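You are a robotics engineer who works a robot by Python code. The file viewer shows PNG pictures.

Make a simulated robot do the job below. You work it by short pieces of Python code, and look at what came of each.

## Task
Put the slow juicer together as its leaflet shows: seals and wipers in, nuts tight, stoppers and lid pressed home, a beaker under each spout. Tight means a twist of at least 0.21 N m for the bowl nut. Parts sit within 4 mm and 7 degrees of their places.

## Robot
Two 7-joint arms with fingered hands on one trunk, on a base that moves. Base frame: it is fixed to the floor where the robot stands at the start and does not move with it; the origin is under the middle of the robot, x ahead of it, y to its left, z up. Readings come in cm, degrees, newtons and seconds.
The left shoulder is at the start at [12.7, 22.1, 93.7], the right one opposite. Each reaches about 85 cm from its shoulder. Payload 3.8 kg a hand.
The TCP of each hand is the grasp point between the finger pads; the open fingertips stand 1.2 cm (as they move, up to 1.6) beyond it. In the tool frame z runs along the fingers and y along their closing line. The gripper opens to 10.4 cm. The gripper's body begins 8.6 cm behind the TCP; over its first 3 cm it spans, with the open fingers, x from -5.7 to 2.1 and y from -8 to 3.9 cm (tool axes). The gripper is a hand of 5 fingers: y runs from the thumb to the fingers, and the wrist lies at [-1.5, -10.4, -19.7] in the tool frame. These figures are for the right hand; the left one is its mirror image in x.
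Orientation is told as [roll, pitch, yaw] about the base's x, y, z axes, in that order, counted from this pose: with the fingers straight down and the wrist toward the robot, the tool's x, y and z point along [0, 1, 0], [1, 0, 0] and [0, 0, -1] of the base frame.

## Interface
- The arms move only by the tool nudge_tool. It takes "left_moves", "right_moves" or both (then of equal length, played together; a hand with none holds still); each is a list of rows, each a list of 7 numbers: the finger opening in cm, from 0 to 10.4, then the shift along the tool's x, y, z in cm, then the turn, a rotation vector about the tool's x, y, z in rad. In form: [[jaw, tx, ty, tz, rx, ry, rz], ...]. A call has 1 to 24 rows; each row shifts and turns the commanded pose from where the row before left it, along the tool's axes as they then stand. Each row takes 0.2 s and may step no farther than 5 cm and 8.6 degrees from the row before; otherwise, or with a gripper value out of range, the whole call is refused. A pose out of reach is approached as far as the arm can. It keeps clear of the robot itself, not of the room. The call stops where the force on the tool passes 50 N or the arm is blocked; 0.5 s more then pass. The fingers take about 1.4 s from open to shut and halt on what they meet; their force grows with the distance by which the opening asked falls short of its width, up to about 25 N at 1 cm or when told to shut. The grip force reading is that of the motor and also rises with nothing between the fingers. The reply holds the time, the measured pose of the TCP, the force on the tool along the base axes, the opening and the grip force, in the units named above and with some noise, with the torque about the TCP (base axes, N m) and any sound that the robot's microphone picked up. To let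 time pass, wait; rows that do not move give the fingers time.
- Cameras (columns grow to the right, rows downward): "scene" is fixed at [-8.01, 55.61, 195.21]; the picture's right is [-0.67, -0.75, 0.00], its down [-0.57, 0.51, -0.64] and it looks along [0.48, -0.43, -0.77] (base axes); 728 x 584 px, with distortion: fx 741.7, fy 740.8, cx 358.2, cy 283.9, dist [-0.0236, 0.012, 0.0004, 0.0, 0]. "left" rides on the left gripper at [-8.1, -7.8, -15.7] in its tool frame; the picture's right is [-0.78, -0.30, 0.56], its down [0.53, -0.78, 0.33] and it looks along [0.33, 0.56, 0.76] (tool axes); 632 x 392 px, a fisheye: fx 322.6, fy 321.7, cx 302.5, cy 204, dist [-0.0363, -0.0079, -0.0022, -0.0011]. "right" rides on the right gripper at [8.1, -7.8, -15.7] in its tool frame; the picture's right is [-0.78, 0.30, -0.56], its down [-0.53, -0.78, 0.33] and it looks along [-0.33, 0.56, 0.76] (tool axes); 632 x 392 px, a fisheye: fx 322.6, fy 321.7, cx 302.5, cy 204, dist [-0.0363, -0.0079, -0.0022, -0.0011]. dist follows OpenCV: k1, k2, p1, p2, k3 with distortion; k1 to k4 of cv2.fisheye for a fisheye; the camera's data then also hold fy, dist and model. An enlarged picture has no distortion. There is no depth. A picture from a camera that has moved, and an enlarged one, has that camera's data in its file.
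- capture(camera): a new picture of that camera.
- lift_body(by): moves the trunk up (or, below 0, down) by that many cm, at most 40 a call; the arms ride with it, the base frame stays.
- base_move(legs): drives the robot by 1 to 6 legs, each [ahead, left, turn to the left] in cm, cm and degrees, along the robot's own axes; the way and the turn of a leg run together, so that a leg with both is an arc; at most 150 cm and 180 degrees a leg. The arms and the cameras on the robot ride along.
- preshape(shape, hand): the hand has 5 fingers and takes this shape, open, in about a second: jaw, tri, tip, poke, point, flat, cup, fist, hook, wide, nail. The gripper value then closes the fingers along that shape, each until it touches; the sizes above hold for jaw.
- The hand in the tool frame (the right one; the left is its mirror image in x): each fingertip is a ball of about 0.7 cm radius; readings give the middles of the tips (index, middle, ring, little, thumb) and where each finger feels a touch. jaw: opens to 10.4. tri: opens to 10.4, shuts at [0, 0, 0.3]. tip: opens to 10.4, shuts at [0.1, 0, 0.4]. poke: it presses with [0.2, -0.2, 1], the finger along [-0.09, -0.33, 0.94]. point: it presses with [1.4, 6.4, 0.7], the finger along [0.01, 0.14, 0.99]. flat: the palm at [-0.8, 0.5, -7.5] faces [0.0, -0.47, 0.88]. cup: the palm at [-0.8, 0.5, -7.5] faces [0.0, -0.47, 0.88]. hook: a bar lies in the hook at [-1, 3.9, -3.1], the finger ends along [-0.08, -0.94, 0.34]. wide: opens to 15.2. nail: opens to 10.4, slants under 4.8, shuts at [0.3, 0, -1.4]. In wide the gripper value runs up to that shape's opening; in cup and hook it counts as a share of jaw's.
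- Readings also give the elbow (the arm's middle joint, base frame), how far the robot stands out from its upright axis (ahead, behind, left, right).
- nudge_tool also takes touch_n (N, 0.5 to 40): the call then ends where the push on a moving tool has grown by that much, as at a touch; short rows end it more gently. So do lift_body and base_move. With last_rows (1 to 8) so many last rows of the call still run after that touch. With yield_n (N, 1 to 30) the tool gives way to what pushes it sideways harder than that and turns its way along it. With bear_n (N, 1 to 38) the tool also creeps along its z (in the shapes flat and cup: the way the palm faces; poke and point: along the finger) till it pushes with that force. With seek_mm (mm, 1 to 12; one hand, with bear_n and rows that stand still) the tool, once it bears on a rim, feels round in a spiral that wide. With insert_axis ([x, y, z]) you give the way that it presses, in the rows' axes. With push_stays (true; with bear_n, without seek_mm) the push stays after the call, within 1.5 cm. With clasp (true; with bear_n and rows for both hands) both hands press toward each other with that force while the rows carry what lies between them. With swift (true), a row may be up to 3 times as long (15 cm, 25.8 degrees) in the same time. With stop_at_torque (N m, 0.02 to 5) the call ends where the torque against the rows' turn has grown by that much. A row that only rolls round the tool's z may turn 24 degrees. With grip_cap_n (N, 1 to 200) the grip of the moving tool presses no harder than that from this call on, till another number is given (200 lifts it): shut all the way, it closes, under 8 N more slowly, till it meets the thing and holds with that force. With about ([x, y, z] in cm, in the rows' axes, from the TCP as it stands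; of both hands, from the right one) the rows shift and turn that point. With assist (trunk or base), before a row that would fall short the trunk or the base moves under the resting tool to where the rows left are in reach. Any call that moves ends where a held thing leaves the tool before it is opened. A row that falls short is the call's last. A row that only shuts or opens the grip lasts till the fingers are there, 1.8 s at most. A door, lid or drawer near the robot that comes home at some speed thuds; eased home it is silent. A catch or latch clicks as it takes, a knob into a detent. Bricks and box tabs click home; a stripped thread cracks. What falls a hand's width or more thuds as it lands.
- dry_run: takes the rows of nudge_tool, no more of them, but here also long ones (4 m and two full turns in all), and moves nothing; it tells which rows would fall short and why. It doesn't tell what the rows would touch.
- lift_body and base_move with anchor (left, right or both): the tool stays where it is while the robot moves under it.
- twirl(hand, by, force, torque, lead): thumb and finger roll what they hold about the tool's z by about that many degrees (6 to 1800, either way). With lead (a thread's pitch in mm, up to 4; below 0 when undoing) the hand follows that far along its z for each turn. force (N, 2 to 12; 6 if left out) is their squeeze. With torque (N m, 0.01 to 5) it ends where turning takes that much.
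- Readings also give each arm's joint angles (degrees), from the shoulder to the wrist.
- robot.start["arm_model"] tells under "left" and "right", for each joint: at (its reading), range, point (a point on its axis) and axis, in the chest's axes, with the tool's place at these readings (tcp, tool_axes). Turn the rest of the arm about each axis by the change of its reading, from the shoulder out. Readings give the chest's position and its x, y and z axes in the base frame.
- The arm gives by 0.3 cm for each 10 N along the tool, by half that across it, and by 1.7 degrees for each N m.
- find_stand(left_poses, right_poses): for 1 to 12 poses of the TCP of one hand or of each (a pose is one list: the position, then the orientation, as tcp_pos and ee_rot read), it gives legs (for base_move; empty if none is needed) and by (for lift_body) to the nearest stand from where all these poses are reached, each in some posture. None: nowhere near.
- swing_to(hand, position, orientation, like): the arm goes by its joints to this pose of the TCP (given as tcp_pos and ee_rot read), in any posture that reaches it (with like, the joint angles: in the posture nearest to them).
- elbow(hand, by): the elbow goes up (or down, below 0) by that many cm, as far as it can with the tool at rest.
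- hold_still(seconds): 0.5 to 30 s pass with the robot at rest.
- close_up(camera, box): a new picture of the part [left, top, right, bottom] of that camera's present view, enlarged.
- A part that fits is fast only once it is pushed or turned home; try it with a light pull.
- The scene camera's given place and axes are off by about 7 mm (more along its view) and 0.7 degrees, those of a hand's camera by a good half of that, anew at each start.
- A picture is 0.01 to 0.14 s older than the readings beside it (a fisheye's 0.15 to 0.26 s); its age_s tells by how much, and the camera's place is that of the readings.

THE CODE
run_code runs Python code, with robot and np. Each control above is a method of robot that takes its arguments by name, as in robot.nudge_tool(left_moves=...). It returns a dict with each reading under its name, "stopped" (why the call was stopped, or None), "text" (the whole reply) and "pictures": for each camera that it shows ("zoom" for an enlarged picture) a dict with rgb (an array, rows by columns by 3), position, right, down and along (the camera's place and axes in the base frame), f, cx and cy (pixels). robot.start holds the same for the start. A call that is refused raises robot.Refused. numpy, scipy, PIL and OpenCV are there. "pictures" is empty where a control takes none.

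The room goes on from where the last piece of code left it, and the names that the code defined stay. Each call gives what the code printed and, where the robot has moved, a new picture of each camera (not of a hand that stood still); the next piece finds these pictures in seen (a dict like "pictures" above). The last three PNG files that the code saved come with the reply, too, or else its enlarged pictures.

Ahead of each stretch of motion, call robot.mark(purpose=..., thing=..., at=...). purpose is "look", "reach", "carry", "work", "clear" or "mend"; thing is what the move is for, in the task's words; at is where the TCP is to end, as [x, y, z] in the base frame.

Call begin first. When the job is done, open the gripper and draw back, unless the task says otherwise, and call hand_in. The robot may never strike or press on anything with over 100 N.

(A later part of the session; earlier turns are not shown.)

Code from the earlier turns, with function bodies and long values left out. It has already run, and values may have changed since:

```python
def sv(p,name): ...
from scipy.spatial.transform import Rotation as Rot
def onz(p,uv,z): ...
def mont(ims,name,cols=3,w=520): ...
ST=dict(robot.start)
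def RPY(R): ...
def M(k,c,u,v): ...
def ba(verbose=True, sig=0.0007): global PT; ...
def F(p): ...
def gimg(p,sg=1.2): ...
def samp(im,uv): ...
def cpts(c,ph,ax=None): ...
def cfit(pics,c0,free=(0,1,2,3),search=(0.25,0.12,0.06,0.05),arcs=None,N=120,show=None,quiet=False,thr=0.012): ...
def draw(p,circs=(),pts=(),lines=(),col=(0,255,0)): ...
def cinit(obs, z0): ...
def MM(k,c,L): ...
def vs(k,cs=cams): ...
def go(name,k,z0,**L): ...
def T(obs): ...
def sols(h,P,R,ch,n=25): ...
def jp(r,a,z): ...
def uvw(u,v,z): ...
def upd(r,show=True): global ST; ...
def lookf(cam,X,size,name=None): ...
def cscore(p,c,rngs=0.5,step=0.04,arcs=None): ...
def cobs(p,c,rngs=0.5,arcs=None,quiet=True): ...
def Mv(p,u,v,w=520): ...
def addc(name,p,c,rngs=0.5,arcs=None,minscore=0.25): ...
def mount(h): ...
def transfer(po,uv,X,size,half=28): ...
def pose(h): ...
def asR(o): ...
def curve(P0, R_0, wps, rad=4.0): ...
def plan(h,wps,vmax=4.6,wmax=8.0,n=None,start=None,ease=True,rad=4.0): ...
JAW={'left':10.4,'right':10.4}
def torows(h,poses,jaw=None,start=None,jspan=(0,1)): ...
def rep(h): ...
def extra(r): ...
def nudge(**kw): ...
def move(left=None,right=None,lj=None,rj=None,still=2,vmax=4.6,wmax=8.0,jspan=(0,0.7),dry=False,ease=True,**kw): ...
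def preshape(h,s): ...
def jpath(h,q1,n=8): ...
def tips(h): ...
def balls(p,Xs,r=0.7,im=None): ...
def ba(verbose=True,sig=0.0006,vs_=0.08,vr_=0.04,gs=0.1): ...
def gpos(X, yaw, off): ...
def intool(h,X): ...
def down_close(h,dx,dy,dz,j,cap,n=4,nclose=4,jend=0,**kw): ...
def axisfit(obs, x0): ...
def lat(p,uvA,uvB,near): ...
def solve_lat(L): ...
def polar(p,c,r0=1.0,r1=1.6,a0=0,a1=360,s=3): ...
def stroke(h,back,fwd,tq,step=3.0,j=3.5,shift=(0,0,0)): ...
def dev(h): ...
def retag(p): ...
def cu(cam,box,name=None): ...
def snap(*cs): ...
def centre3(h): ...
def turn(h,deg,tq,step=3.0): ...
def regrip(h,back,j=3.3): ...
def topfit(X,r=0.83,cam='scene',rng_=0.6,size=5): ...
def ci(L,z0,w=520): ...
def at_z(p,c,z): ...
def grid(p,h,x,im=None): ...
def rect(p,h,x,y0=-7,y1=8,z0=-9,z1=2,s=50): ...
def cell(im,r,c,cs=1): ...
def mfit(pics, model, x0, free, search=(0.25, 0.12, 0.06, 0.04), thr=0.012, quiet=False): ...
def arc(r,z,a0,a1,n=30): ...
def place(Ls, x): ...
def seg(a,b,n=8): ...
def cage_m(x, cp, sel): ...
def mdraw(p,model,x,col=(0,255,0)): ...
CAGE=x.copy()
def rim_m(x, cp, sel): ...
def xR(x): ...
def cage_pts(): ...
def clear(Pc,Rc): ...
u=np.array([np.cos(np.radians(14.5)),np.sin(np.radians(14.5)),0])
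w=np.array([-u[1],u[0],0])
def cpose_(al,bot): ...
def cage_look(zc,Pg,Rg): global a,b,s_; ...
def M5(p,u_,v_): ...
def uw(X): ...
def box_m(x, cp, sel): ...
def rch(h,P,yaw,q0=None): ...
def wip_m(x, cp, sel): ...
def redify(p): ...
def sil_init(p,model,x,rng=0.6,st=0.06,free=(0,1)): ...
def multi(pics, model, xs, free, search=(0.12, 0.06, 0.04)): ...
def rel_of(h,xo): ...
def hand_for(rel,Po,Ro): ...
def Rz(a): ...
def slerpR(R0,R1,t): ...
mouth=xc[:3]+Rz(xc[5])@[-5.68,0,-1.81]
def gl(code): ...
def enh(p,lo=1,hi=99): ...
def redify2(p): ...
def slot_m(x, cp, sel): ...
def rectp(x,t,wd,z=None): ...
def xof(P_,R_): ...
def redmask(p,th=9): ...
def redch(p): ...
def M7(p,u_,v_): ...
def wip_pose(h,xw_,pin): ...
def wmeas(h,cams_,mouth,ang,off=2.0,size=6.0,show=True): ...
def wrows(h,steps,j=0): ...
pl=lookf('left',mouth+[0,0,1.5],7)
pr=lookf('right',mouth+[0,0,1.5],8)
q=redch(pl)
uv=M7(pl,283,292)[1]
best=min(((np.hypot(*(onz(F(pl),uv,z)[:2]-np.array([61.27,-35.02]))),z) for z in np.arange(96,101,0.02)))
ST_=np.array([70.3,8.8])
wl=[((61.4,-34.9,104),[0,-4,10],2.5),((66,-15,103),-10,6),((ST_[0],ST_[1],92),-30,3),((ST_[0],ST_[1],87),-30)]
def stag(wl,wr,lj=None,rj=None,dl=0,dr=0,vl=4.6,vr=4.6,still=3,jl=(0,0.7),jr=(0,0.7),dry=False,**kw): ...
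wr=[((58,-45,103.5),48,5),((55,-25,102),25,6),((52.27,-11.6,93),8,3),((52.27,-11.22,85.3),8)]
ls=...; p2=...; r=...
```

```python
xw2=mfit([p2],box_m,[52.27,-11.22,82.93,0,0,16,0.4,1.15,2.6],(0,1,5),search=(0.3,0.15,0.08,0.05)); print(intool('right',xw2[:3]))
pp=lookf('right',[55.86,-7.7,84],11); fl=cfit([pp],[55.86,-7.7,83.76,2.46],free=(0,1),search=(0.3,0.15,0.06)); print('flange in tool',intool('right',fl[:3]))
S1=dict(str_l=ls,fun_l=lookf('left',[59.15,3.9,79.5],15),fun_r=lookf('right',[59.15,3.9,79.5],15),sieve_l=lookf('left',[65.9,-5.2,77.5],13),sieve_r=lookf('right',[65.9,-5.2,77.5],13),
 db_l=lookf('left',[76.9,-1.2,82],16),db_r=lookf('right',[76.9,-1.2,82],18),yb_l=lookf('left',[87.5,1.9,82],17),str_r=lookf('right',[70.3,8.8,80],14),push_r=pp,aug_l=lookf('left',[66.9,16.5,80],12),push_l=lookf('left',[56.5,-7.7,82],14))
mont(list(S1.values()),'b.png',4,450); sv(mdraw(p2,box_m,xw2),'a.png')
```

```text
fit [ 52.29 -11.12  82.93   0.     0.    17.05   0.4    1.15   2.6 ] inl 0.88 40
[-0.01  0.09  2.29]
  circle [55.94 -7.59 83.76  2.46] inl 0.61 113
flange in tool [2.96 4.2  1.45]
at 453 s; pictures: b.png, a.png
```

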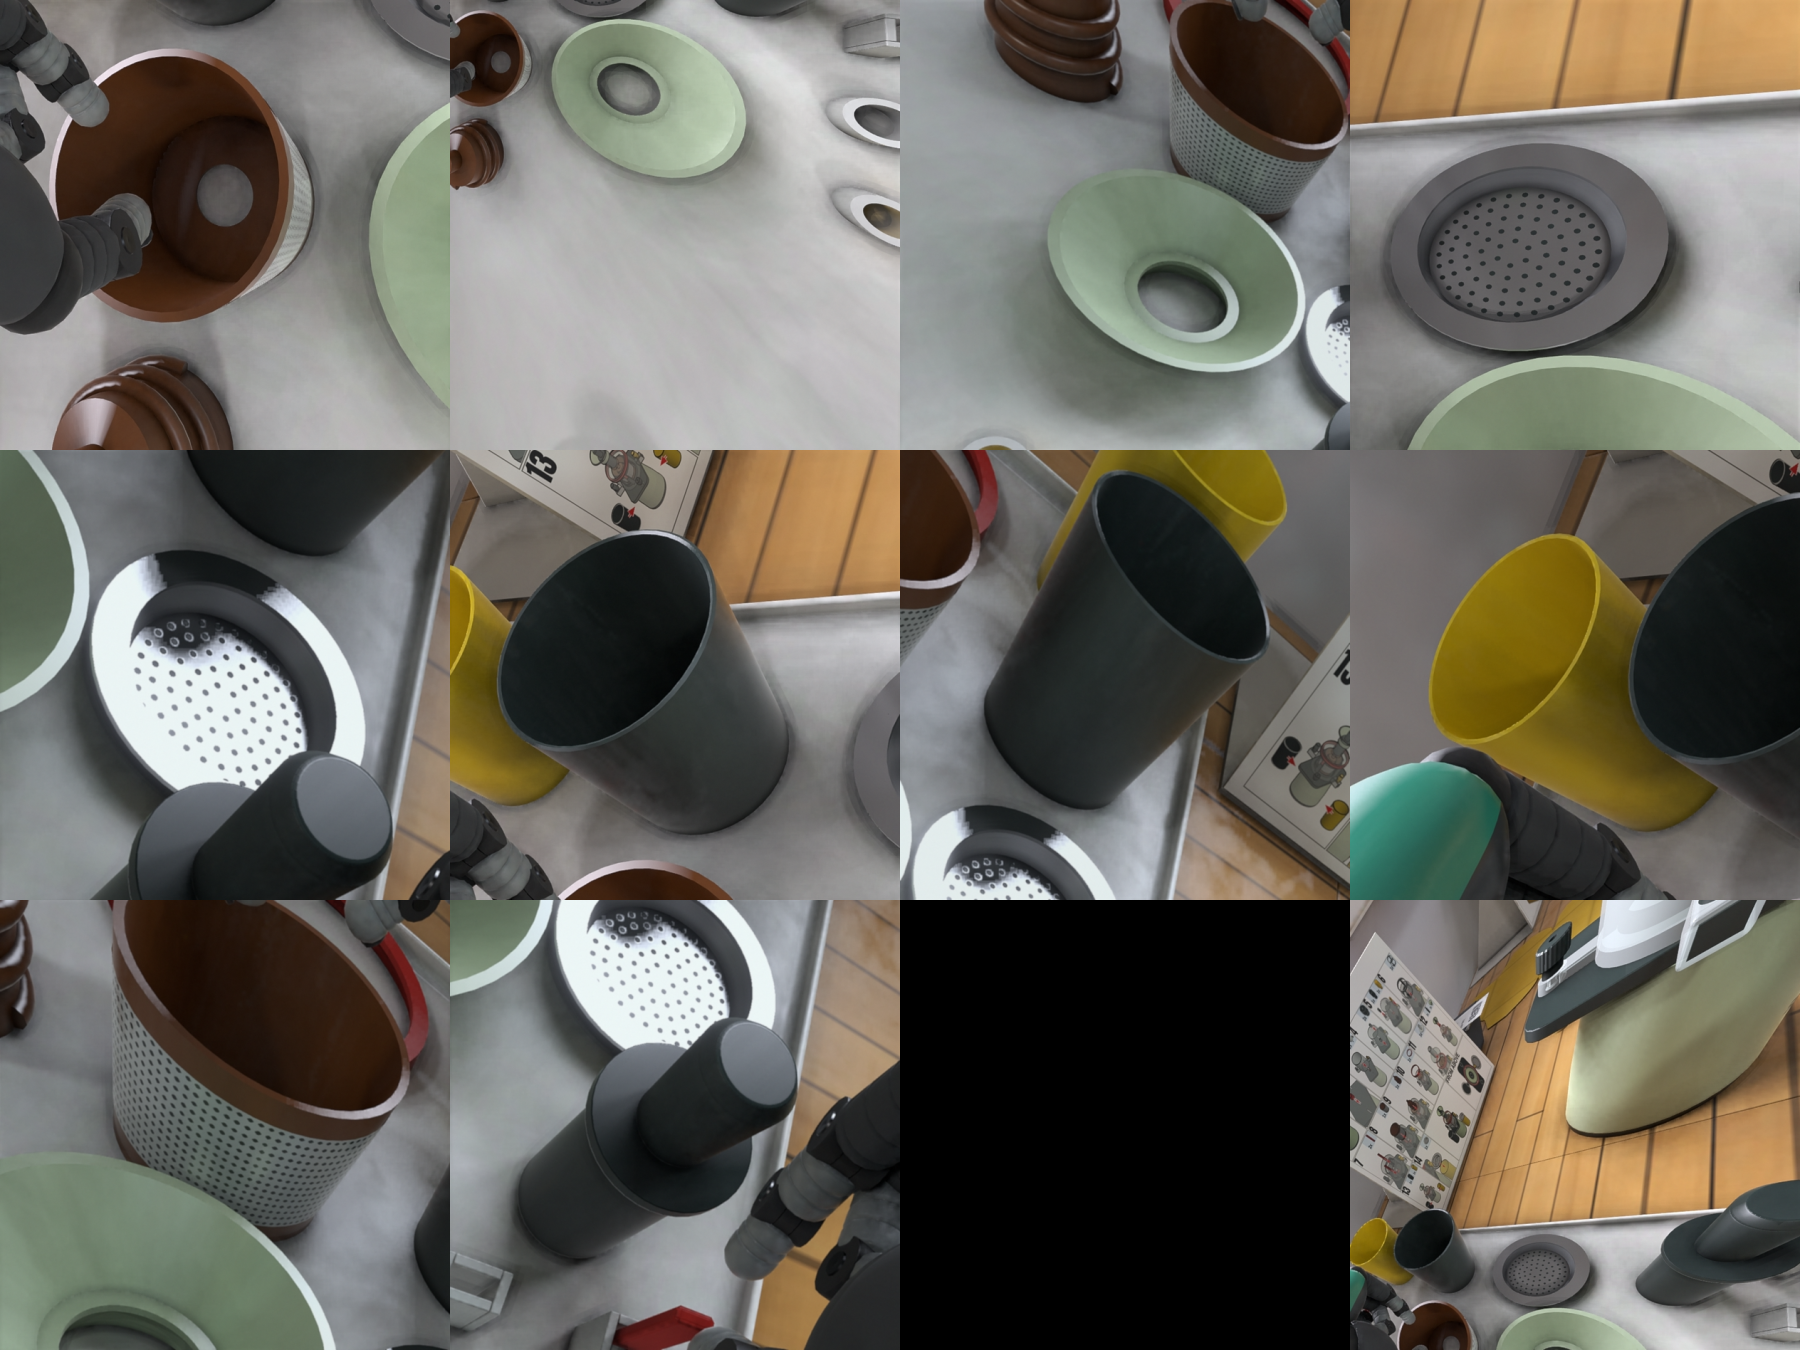

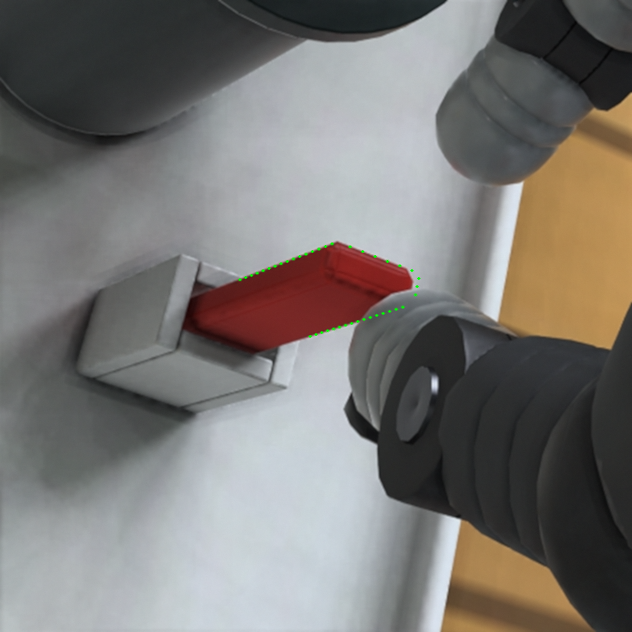

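```python
tg=gpos([52.29,-11.12,82.72],9,[0.14,0.02,0])
robot.mark(purpose='reach',thing='wiper',at=list(map(float,tg)))
ps_=plan('right',[((tg[0],tg[1],84.3),9,0.5),(tg,9)],vmax=0.9)
rows=torows('right',ps_,1.5)+[[1.5,0,0,0,0,0,0]]+[[0,0,0,0,0,0,0]]*3
r=nudge(right_moves=rows,grip_cap_n=14); print(ST['right_fingertips'])
snap('right','scene')
mont([lookf('right',[52.29,-11.12,81.5],7),lookf('scene',[53,-10,83],14)],'a.png',2,600)
```

```text
t 456.0 stopped: None
   | left_mean force: [0.02, 0.05, 0.04]
   | right_mean force: [-0.08, -0.44, 0.13]
   | right_touch: [[0.09, 0.14, 0.27], -, -, -, [-0.04, -0.37, 0.34]]
   | right joints allow a turn about the tool's z of: [90.0, -240.0]
right P [ 52.29 -11.23  82.71] rpy [0.2, 0.2, 8.7] F [0.1, 0.1, 0.0] T [0.03, 0.0, -0.03] open 0.28 grip 14.1 {'right_touch': [[0.09, 0.14, 0.27], None, None, None, [-0.04, -0.37, 0.34]]} q [ 64  26 -86 121  22 -91  82]
[[0.22, 0.64, 0.33], [-0.89, -0.22, -5.49], [-2.42, -0.67, -6.29], [-3.65, -0.82, -6.95], [-0.05, -0.78, 0.27]]
at 456 s; pictures: scene, right, a.png
```

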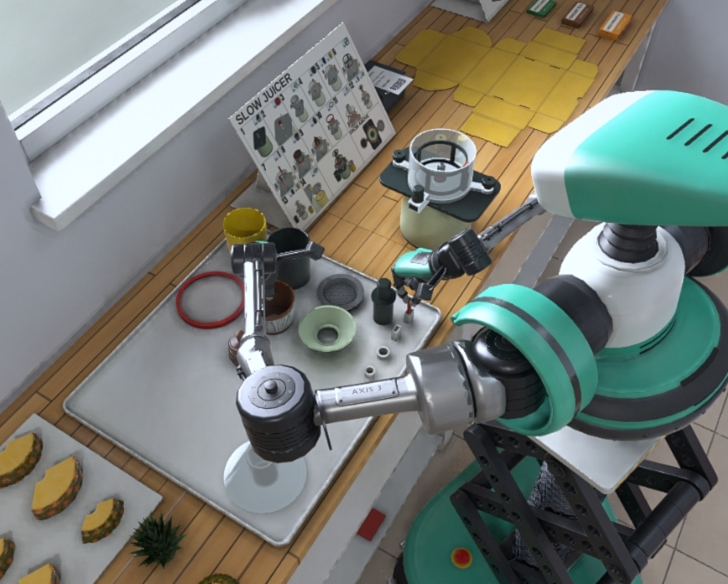

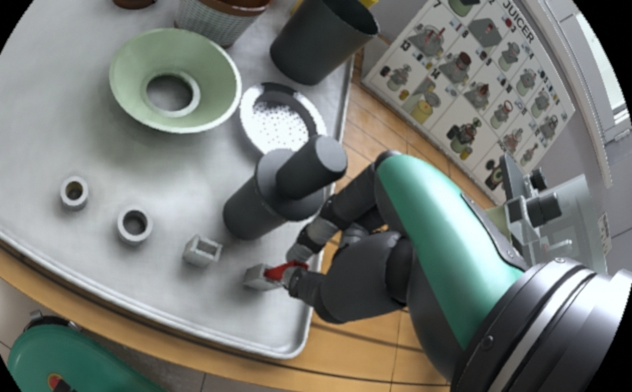

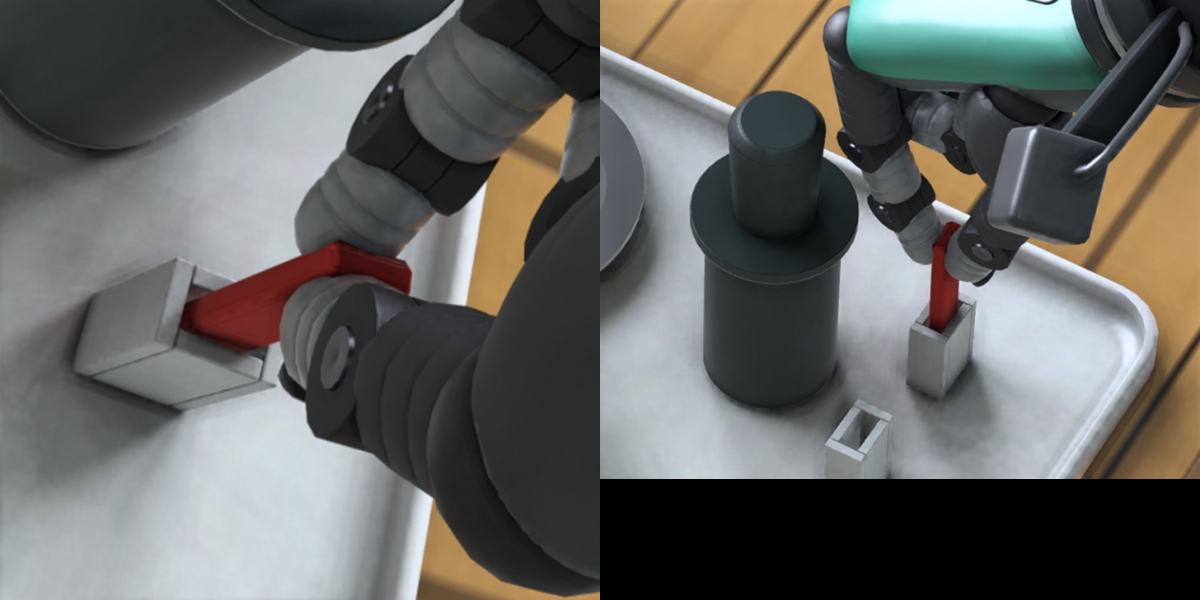

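```python
JB=np.array([66.8,-33.67]); J3=np.r_[JB,0]; FS=J3+5.68*u
P,Rh=pose('right')
wp=[((P[0],P[1],89.0),9,1.5),((57,-16,103),9,6),((FS[0]-3,FS[1]+3,108),9,4),((FS[0],FS[1],107),9,1),((FS[0],FS[1],105.5),9)]
st_=(P+[0,0,3.5],Rh)
rows=[[0,0,0,-0.5,0,0,0],[0,0,0,-1.2,0,0,0],[0,0,0,-1.8,0,0,0]]+torows('right',plan('right',wp,4.0,start=st_),start=st_)+[[0]*7]*5
r=robot.dry_run(right_moves=rows); print(len(rows),r['text'])
if 'every row is in reach' in r['text']:
    robot.mark(purpose='carry',thing='wiper',at=[FS[0],FS[1],105.5])
    r=nudge(right_moves=rows); print(ST['right_fingertips'])
    snap()
    P,Rh=pose('right')
    ps=[lookf(c_,P-[0,0,4],9) for c_ in ('right','scene','left')]
    cs=[lookf(c_,[JB[0],JB[1],95],17) for c_ in ('right','scene')]
    mont(ps+cs,'a.png',3,620)
```

```text
20 every row is in reach
right fingertips at the last pose, as now bent (base frame): [[72.8, -31.8, 105.4], [72.1, -33.1, 111.2], [71.9, -34.6, 112.0], [72.0, -35.8, 112.6], [71.5, -32.4, 105.5]]
t 460.2 stopped: None
   | left_mean force: [-0.22, 0.08, 0.14]
   | right_mean force: [0.22, 0.2, -0.22]
   | right_touch: [[0.22, 0.28, 0.3], -, -, -, [0.08, -0.17, 0.21]]
   | right joints allow a turn about the tool's z of: [130.0, -110.0]
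right P [ 72.32 -32.12 105.58] rpy [-0.2, -0.3, 9.3] F [0.4, -0.2, -0.1] T [0.02, -0.01, 0.03] open 0.39 grip 14.5 {'right_touch': [[0.22, 0.28, 0.3], None, None, None, [0.08, -0.17, 0.21]]} q [ 81  43 -53  98  58 -86  35]
[[0.1, 0.67, 0.4], [-0.87, -0.22, -5.93], [-2.46, -0.42, -6.54], [-3.7, -0.64, -6.99], [0.1, -0.69, 0.11]]
at 460 s; pictures: scene, right, a.png
```

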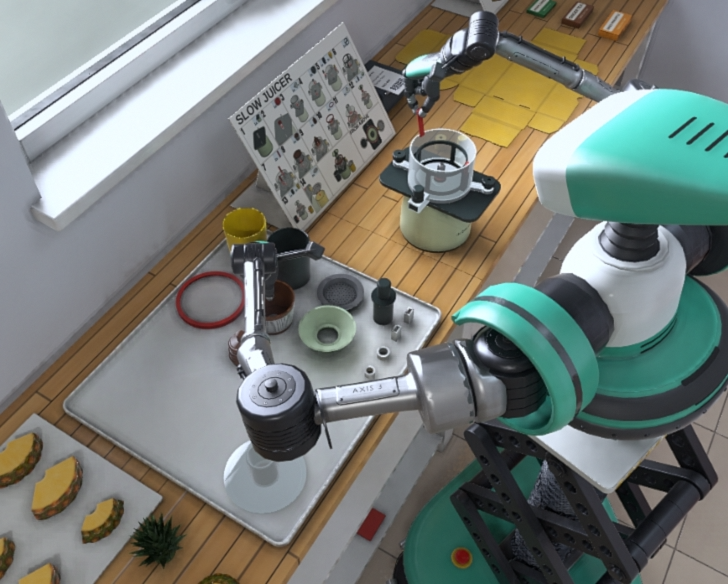

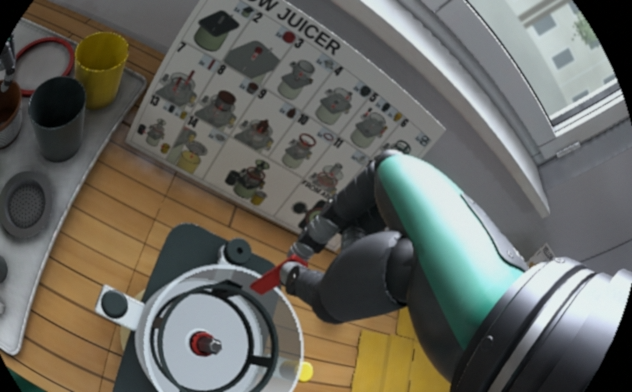

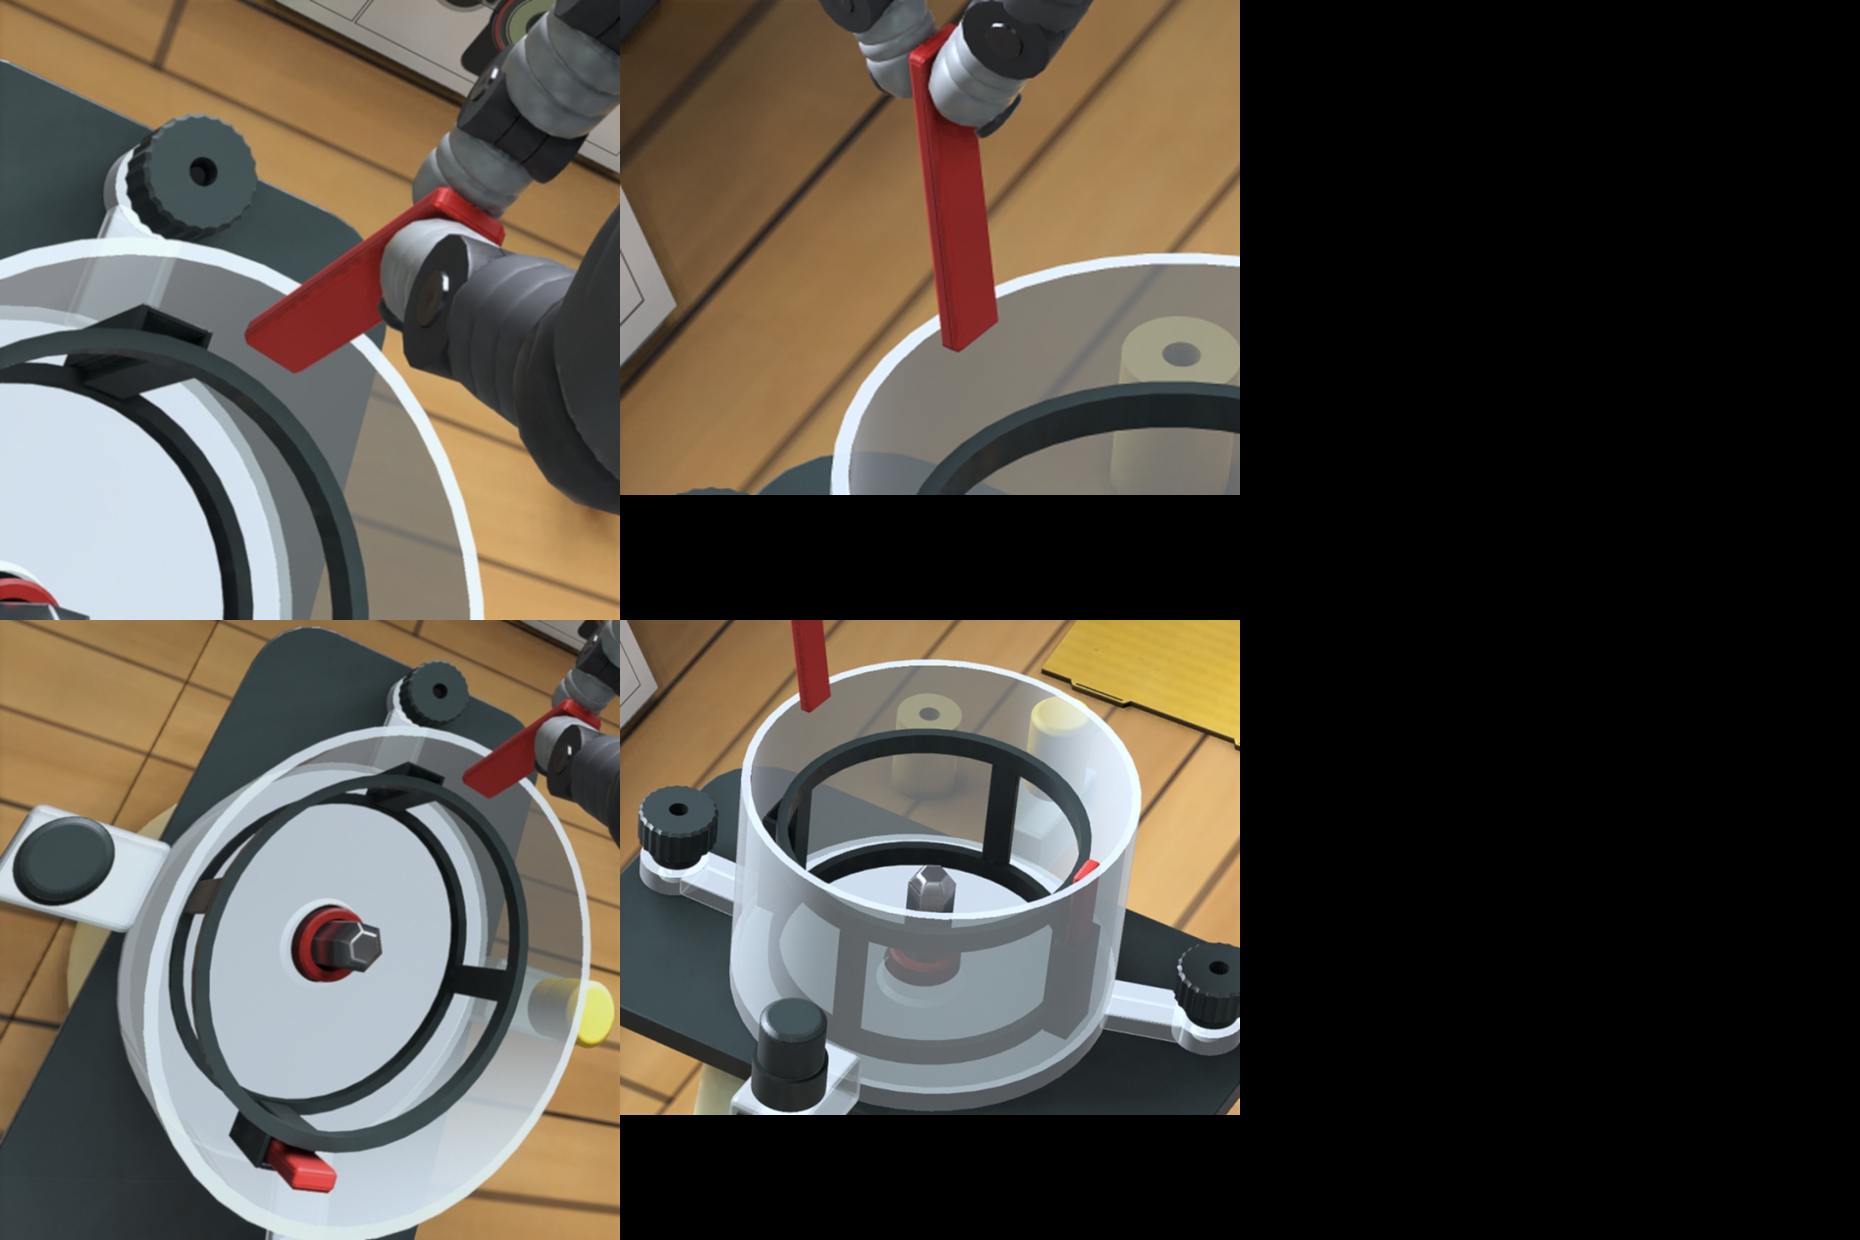

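```python
def pinched(h,pin,L):
    # model: x=[tiltx,tilty(deg, tool),ang,L,dx,dy(pin shift), per-cam shift x,y]
    Ph,Rh=pose(h)
    def toX(x):
        z=-Rh@(Rot.from_rotvec(np.radians([x[0],x[1],0])).as_matrix()@[0,0,1.]); top=Ph+Rh@(np.array(pin)+[x[4],x[5],0]); xa=Rz(x[2])[:,0]; xa=xa-z*(xa@z); xa/=np.linalg.norm(xa)
        return np.r_[xof(top-z*x[3],np.column_stack([xa,np.cross(z,xa),z])),0.42,1.12,L]
    def m(x,cp,sel):
        y=toX(x)
        if np.linalg.norm(cp-Ph)>25: y[:2]+=x[6:8]
        return wip_m(y,cp,sel)
    return m,toX
m_,toX=pinched('right',[0.15,0.03,0.26],3.8)
rs=[redify(p) for p in ps[:2]]
x0=np.array([11,0,9,6.0,0,0,0,0.]); x0=sil_init(rs[0],m_,x0,6,0.5); x0=sil_init(rs[1],m_,x0,0.6,0.05,free=(6,7)); print(x0)
xp=mfit(rs,m_,x0,(0,1,2,6,7),search=(0.2,0.1,0.06,0.04))
xp=mfit(rs,m_,xp,(0,1,2,3,6,7),search=(0.1,0.06,0.04))
xw=toX(xp); print(xw,intool('right',xw[:3]))
CC=[]
for p in cs:
    xr=mfit([p],rim_m,[JB[0],JB[1],98.55,0,0,0,6.6,6.29],(0,1,2),search=(0.25,0.12,0.06,0.04))
    x0=CAGE.copy(); x0[:6]=[xr[0],xr[1],xr[2]-1.85,0,0,14.5]
    CC.append(mfit([p],cage_m,x0,(0,1,5),search=(0.2,0.12,0.06,0.04)))
xc=CC[0]; mouth=xc[:3]+Rz(xc[5])@[5.68,0,-1.81]; print(mouth)
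pm=lookf('right',mouth,4); e=dict(pm); e['rgb']=np.clip((pm['rgb'].astype(float)-8)*3,0,255).astype(np.uint8)
mont([mdraw(ps[0],m_,xp),mdraw(ps[1],m_,xp),mdraw(cs[0],cage_m,xc),draw(e,lines=[rectp(np.r_[mouth,0,0,xc[5]],0.84,1.56)])],'a.png',2,700)
```

```text
[ 7.  -5.   9.   6.   0.   0.   0.2 -0.3]
  fit [ 6.74 -4.97  3.4   6.    0.    0.    0.15 -0.27] inl 0.85 100
  fit [ 8.39 -3.84  4.06  5.63  0.    0.   -0.03 -0.07] inl 0.88 99
[ 71.61 -32.49  99.76  -5.3    7.34   3.74   0.42   1.12   3.8 ] [-0.23 -0.79  5.82]
  fit [ 66.84 -33.62  98.48   0.     0.     0.     6.6    6.29] inl 0.99 168
  fit [ 66.91 -33.57  96.63   0.     0.    14.93   5.22   4.88   0.78   5.76   6.1    1.63   3.95] inl 0.79 258
  fit [ 66.77 -33.66  98.59   0.     0.     0.     6.6    6.29] inl 0.99 175
  fit [ 66.78 -33.57  96.74   0.     0.    13.63   5.22   4.88   0.78   5.76   6.1    1.63   3.95] inl 0.88 224
[ 72.4  -32.11  94.82]
at 460 s; pictures: a.png
```

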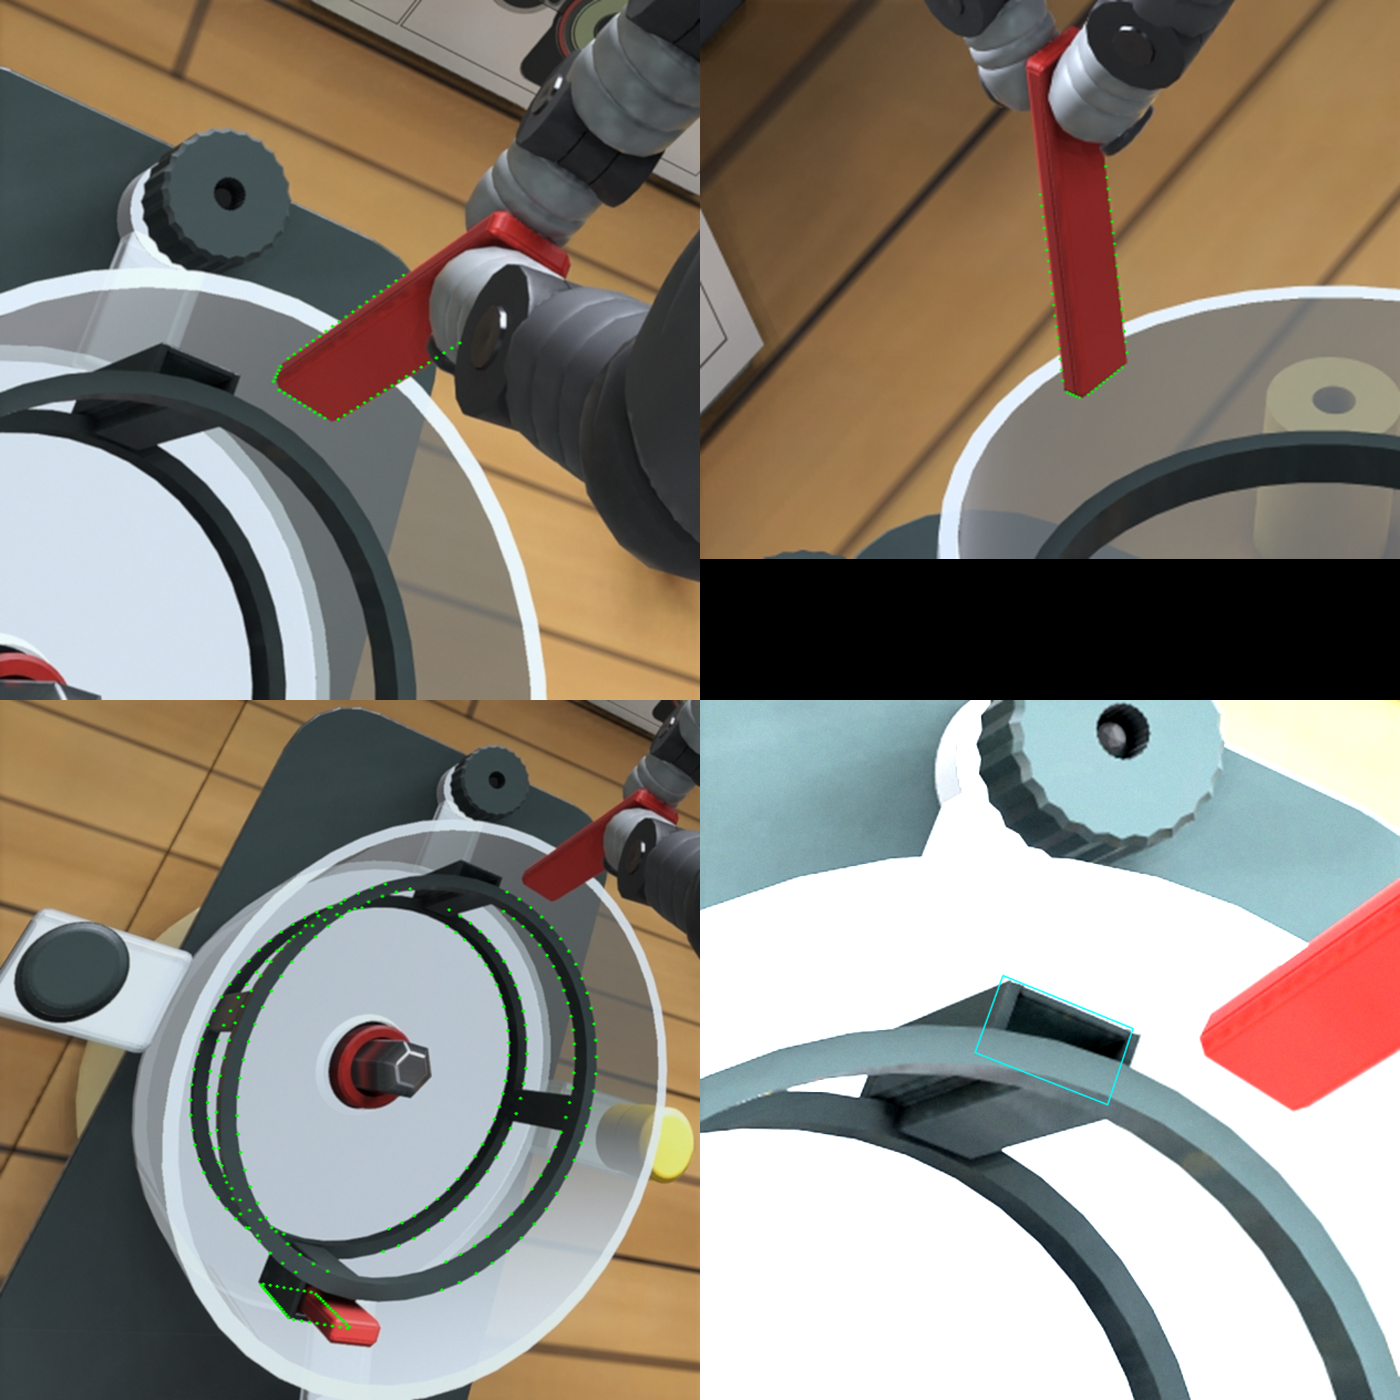

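```python
from scipy.optimize import least_squares
z1=lookf('right',P+[0,0,-0.1],3); z2=lookf('scene',P+[0,0,-0.1],4)
def wfull(xp_,Ltot):
    y=toX(xp_); Rw=xR(y); return y,[y[:3]+Rw@[i*0.19,j*0.55,Ltot] for i,j in ((1,1),(1,-1),(-1,-1),(-1,1),(1,1))]
ims=[]
for L_ in (6.0,5.7):
    xq=xp.copy(); xq[3]=L_
    xq=mfit(rs,m_,sil_init(rs[1],m_,sil_init(rs[0],m_,xq,3,0.25),0.5,0.04,free=(6,7)),(0,1,2,6,7),search=(0.15,0.1,0.06,0.04))
    y,top=wfull(xq,6.5)
    ims+=[draw(z1,lines=[top]),draw(z2,lines=[[t+np.r_[xq[6:8],0] for t in top]])]
mont(ims,'a.png',2,600)
```

```text
fit [ 6.74 -4.98  3.32  6.    0.    0.    0.15 -0.27] inl 0.85 100
  fit [ 8.07 -4.07  4.02  5.7   0.    0.    0.01 -0.11] inl 0.88 99
at 460 s; pictures: a.png
```

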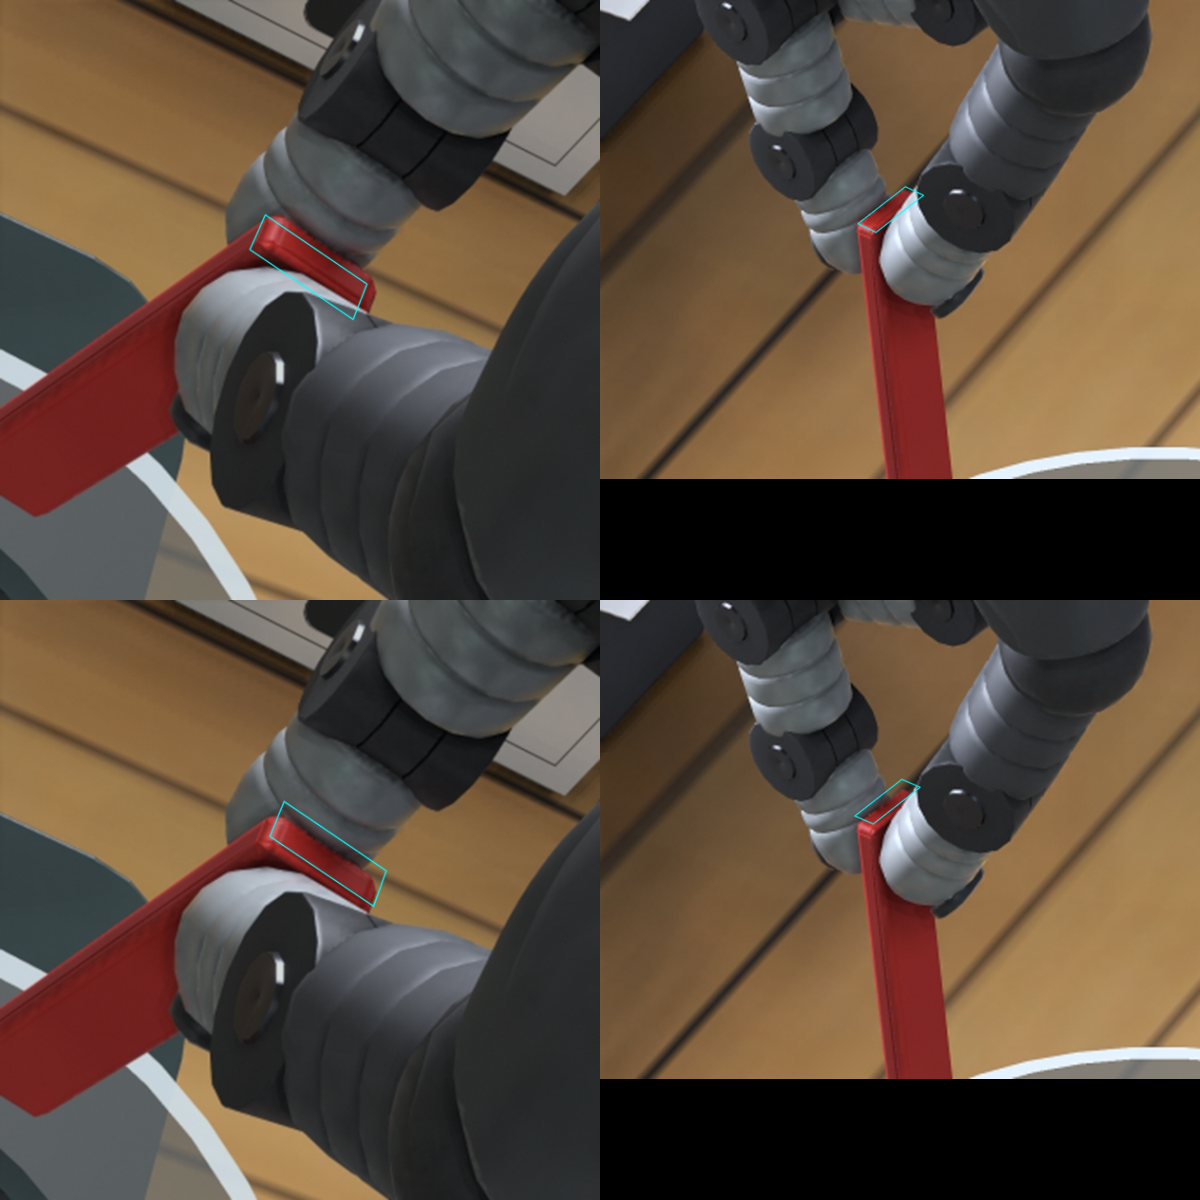

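```python
xq=xp.copy(); xq[3]=5.78
xq=mfit(rs,m_,xq,(0,1,2,6,7),search=(0.15,0.1,0.06,0.04)); xw=toX(xq); XP=xq.copy()
mouth=mouth-0.06*w; REL=rel_of('right',xw); B0=xw[:3]; Rw0=xR(xw); Rw1=Rz(14.5); poses=[]
for t,z in [(0.2,99.6),(0.5,99.5),(0.8,99.3),(1,99.0),(1,98.4),(1,97.7),(1,97.0),(1,96.3),(1,95.8),(1,95.5)]:
    B=B0+(mouth-B0)*t; B[2]=z; poses.append(hand_for(REL,B,slerpR(Rw0,Rw1,t)))
print(poses[-1][0],RPY(poses[-1][1])); rows=torows('right',poses)
r=robot.dry_run(right_moves=rows); print(r['text'][:60])
if 'every row is in reach' in r['text']:
    robot.mark(purpose='carry',thing='wiper',at=list(map(float,poses[-1][0])))
    r=nudge(right_moves=rows+[[0]*7]*4,touch_n=2.5); print(ST['right_fingertips'])
    snap('right','scene')
    ps=[lookf(c_,mouth+[0,0,2.8],8) for c_ in ('right','scene')]; pz=[lookf(c_,mouth+[0,0,0.5],4) for c_ in ('right','scene')]
    def bri(p,k=2.5): e=dict(p); e['rgb']=np.clip((p['rgb'].astype(float)-8)*k,0,255).astype(np.uint8); return e
    mont(ps+[bri(p,2) for p in pz],'a.png',2,700)
```

```text
fit [ 7.7  -4.33  3.87  5.78  0.    0.    0.05 -0.15] inl 0.85 99
[ 72.41 -32.35 101.52] [ 4.35 -7.7  19.93]
every row is in reach
right fingertips at the last pose, as 
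t 462.2 stopped: stopped in row 7 (right hand): the force on the tool changed by as much as was asked; the commanded pose now lies on the row's line, as far along as the tool got
   | right_touch: [[0.24, 0.19, 0.27], -, -, -, [0.15, -0.36, 0.33]]
   | right joints allow a turn about the tool's z of: [160.0, -110.0]
   | stopped in row 7 (right hand): the force on the tool changed by as much as was asked; the commanded pose now lies on the row's line, as far along as the tool got
right P [ 72.32 -32.47 104.53] rpy [4.5, -7.6, 20.1] F [-0.3, 0.3, 0.7] T [0.03, 0.01, -0.03] open 0.28 grip 14.2 {'right_touch': [[0.24, 0.19, 0.27], None, None, None, [0.15, -0.36, 0.33]]} q [ 73  50 -48 102  65 -72  24]
[[0.45, 0.62, 0.41], [-0.87, -0.22, -5.93], [-2.46, -0.42, -6.54], [-3.7, -0.64, -6.99], [-0.07, -0.73, 0.25]]
at 462 s; pictures: scene, right, a.png
```

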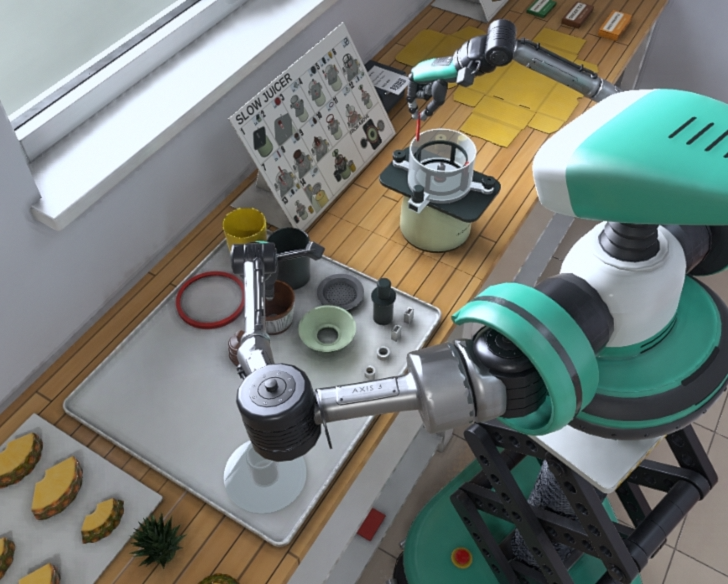

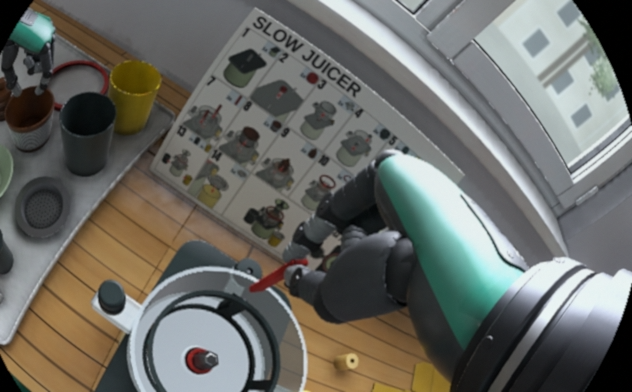

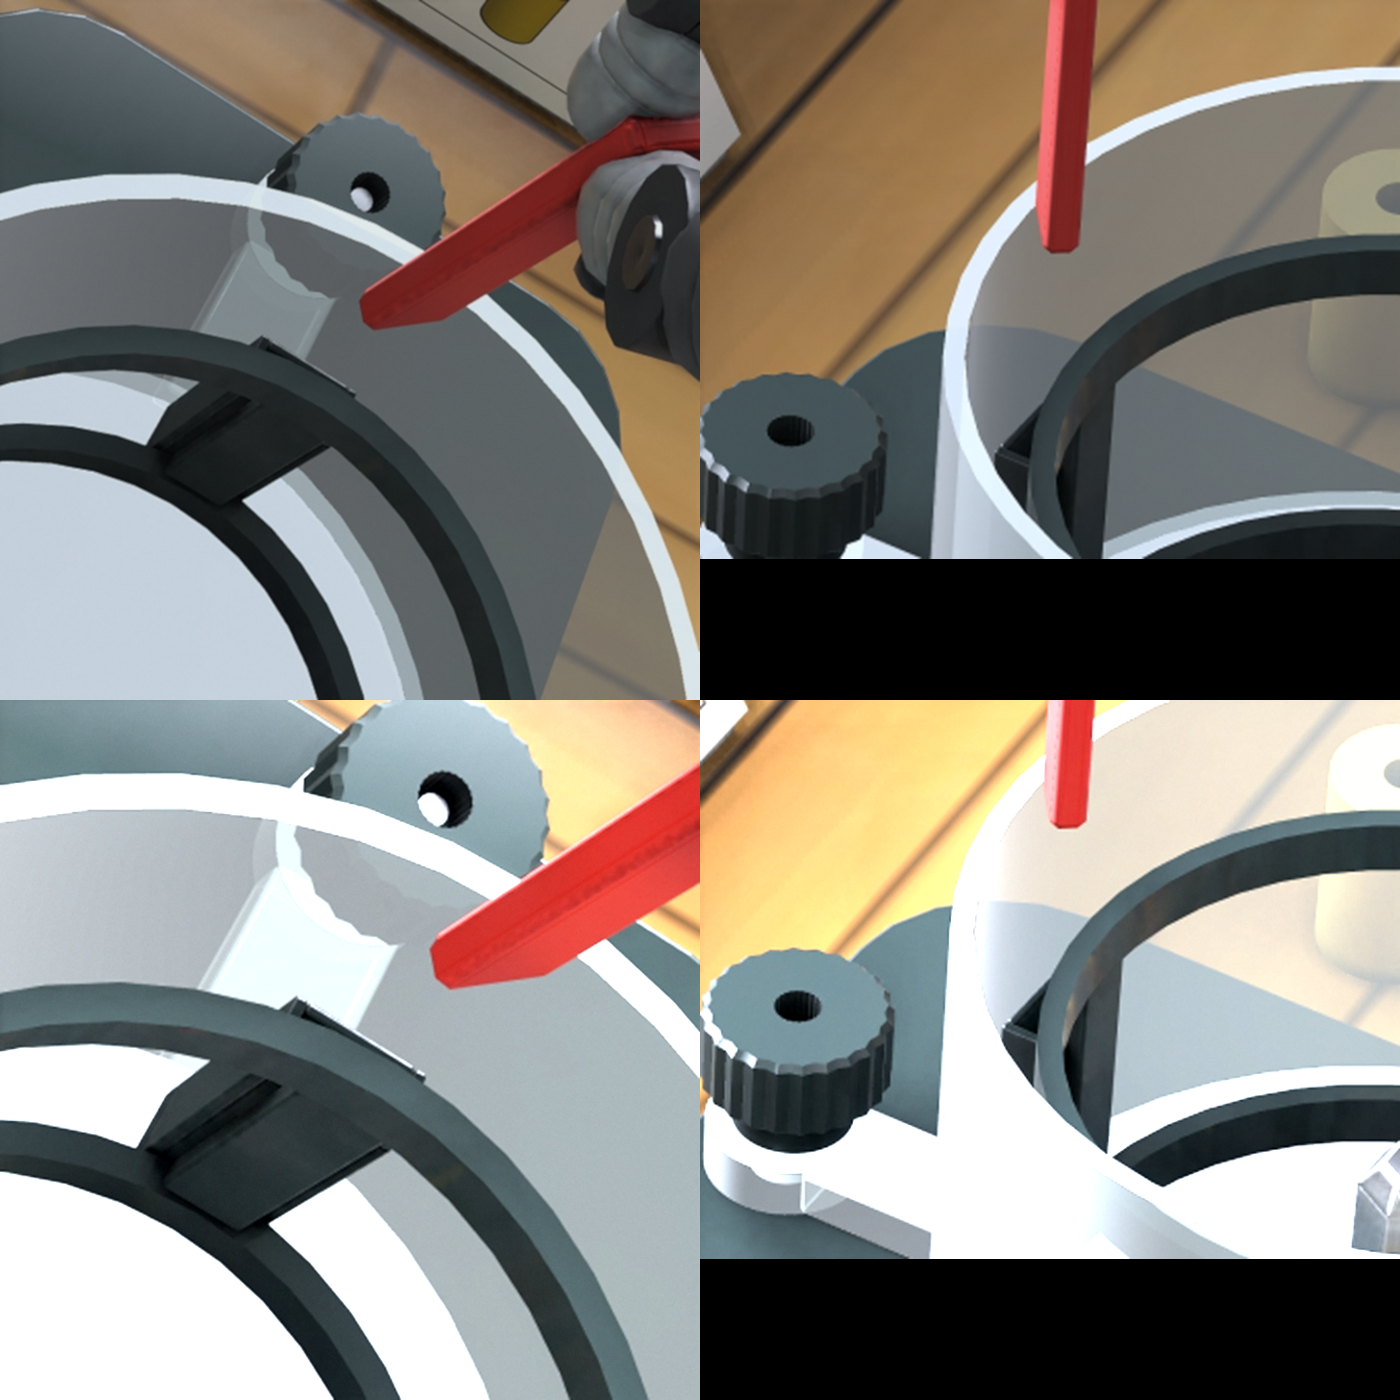

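```python
P,Rh=pose('right')
ps=[lookf(c_,P-[0,0,3.5],8.5) for c_ in ('right','scene')]; rs=[redify(p) for p in ps]
m_,toX=pinched('right',[0.19,-0.02,0.3],3.8)
best=[]
for an in (35,45,55):
    x0=XP.copy(); x0[2]=an; x0=sil_init(rs[0],m_,x0,6,0.5)
    xq=mfit(rs,m_,x0,(0,1,2,6,7),search=(0.2,0.1,0.06,0.04)); best.append(xq)
xq=best[1]; xw=toX(xq); print(xw,intool('right',xw[:3]))
mont([mdraw(ps[0],m_,xq),mdraw(ps[1],m_,xq)],'a.png',2,700)
```

```text
fit [ 8.05 -4.51 36.62  5.78  0.    0.    0.15  0.03] inl 0.85 72
  fit [ 7.34 -3.89 49.13  5.78  0.    0.    0.13 -0.03] inl 0.97 89
  fit [ 7.33 -3.9  49.11  5.78  0.    0.    0.13 -0.03] inl 0.94 89
[ 72.27 -32.2   98.47   0.64  -0.05  49.13   0.42   1.12   3.8 ] [-0.2  -0.76  6.02]
at 462 s; pictures: a.png
```

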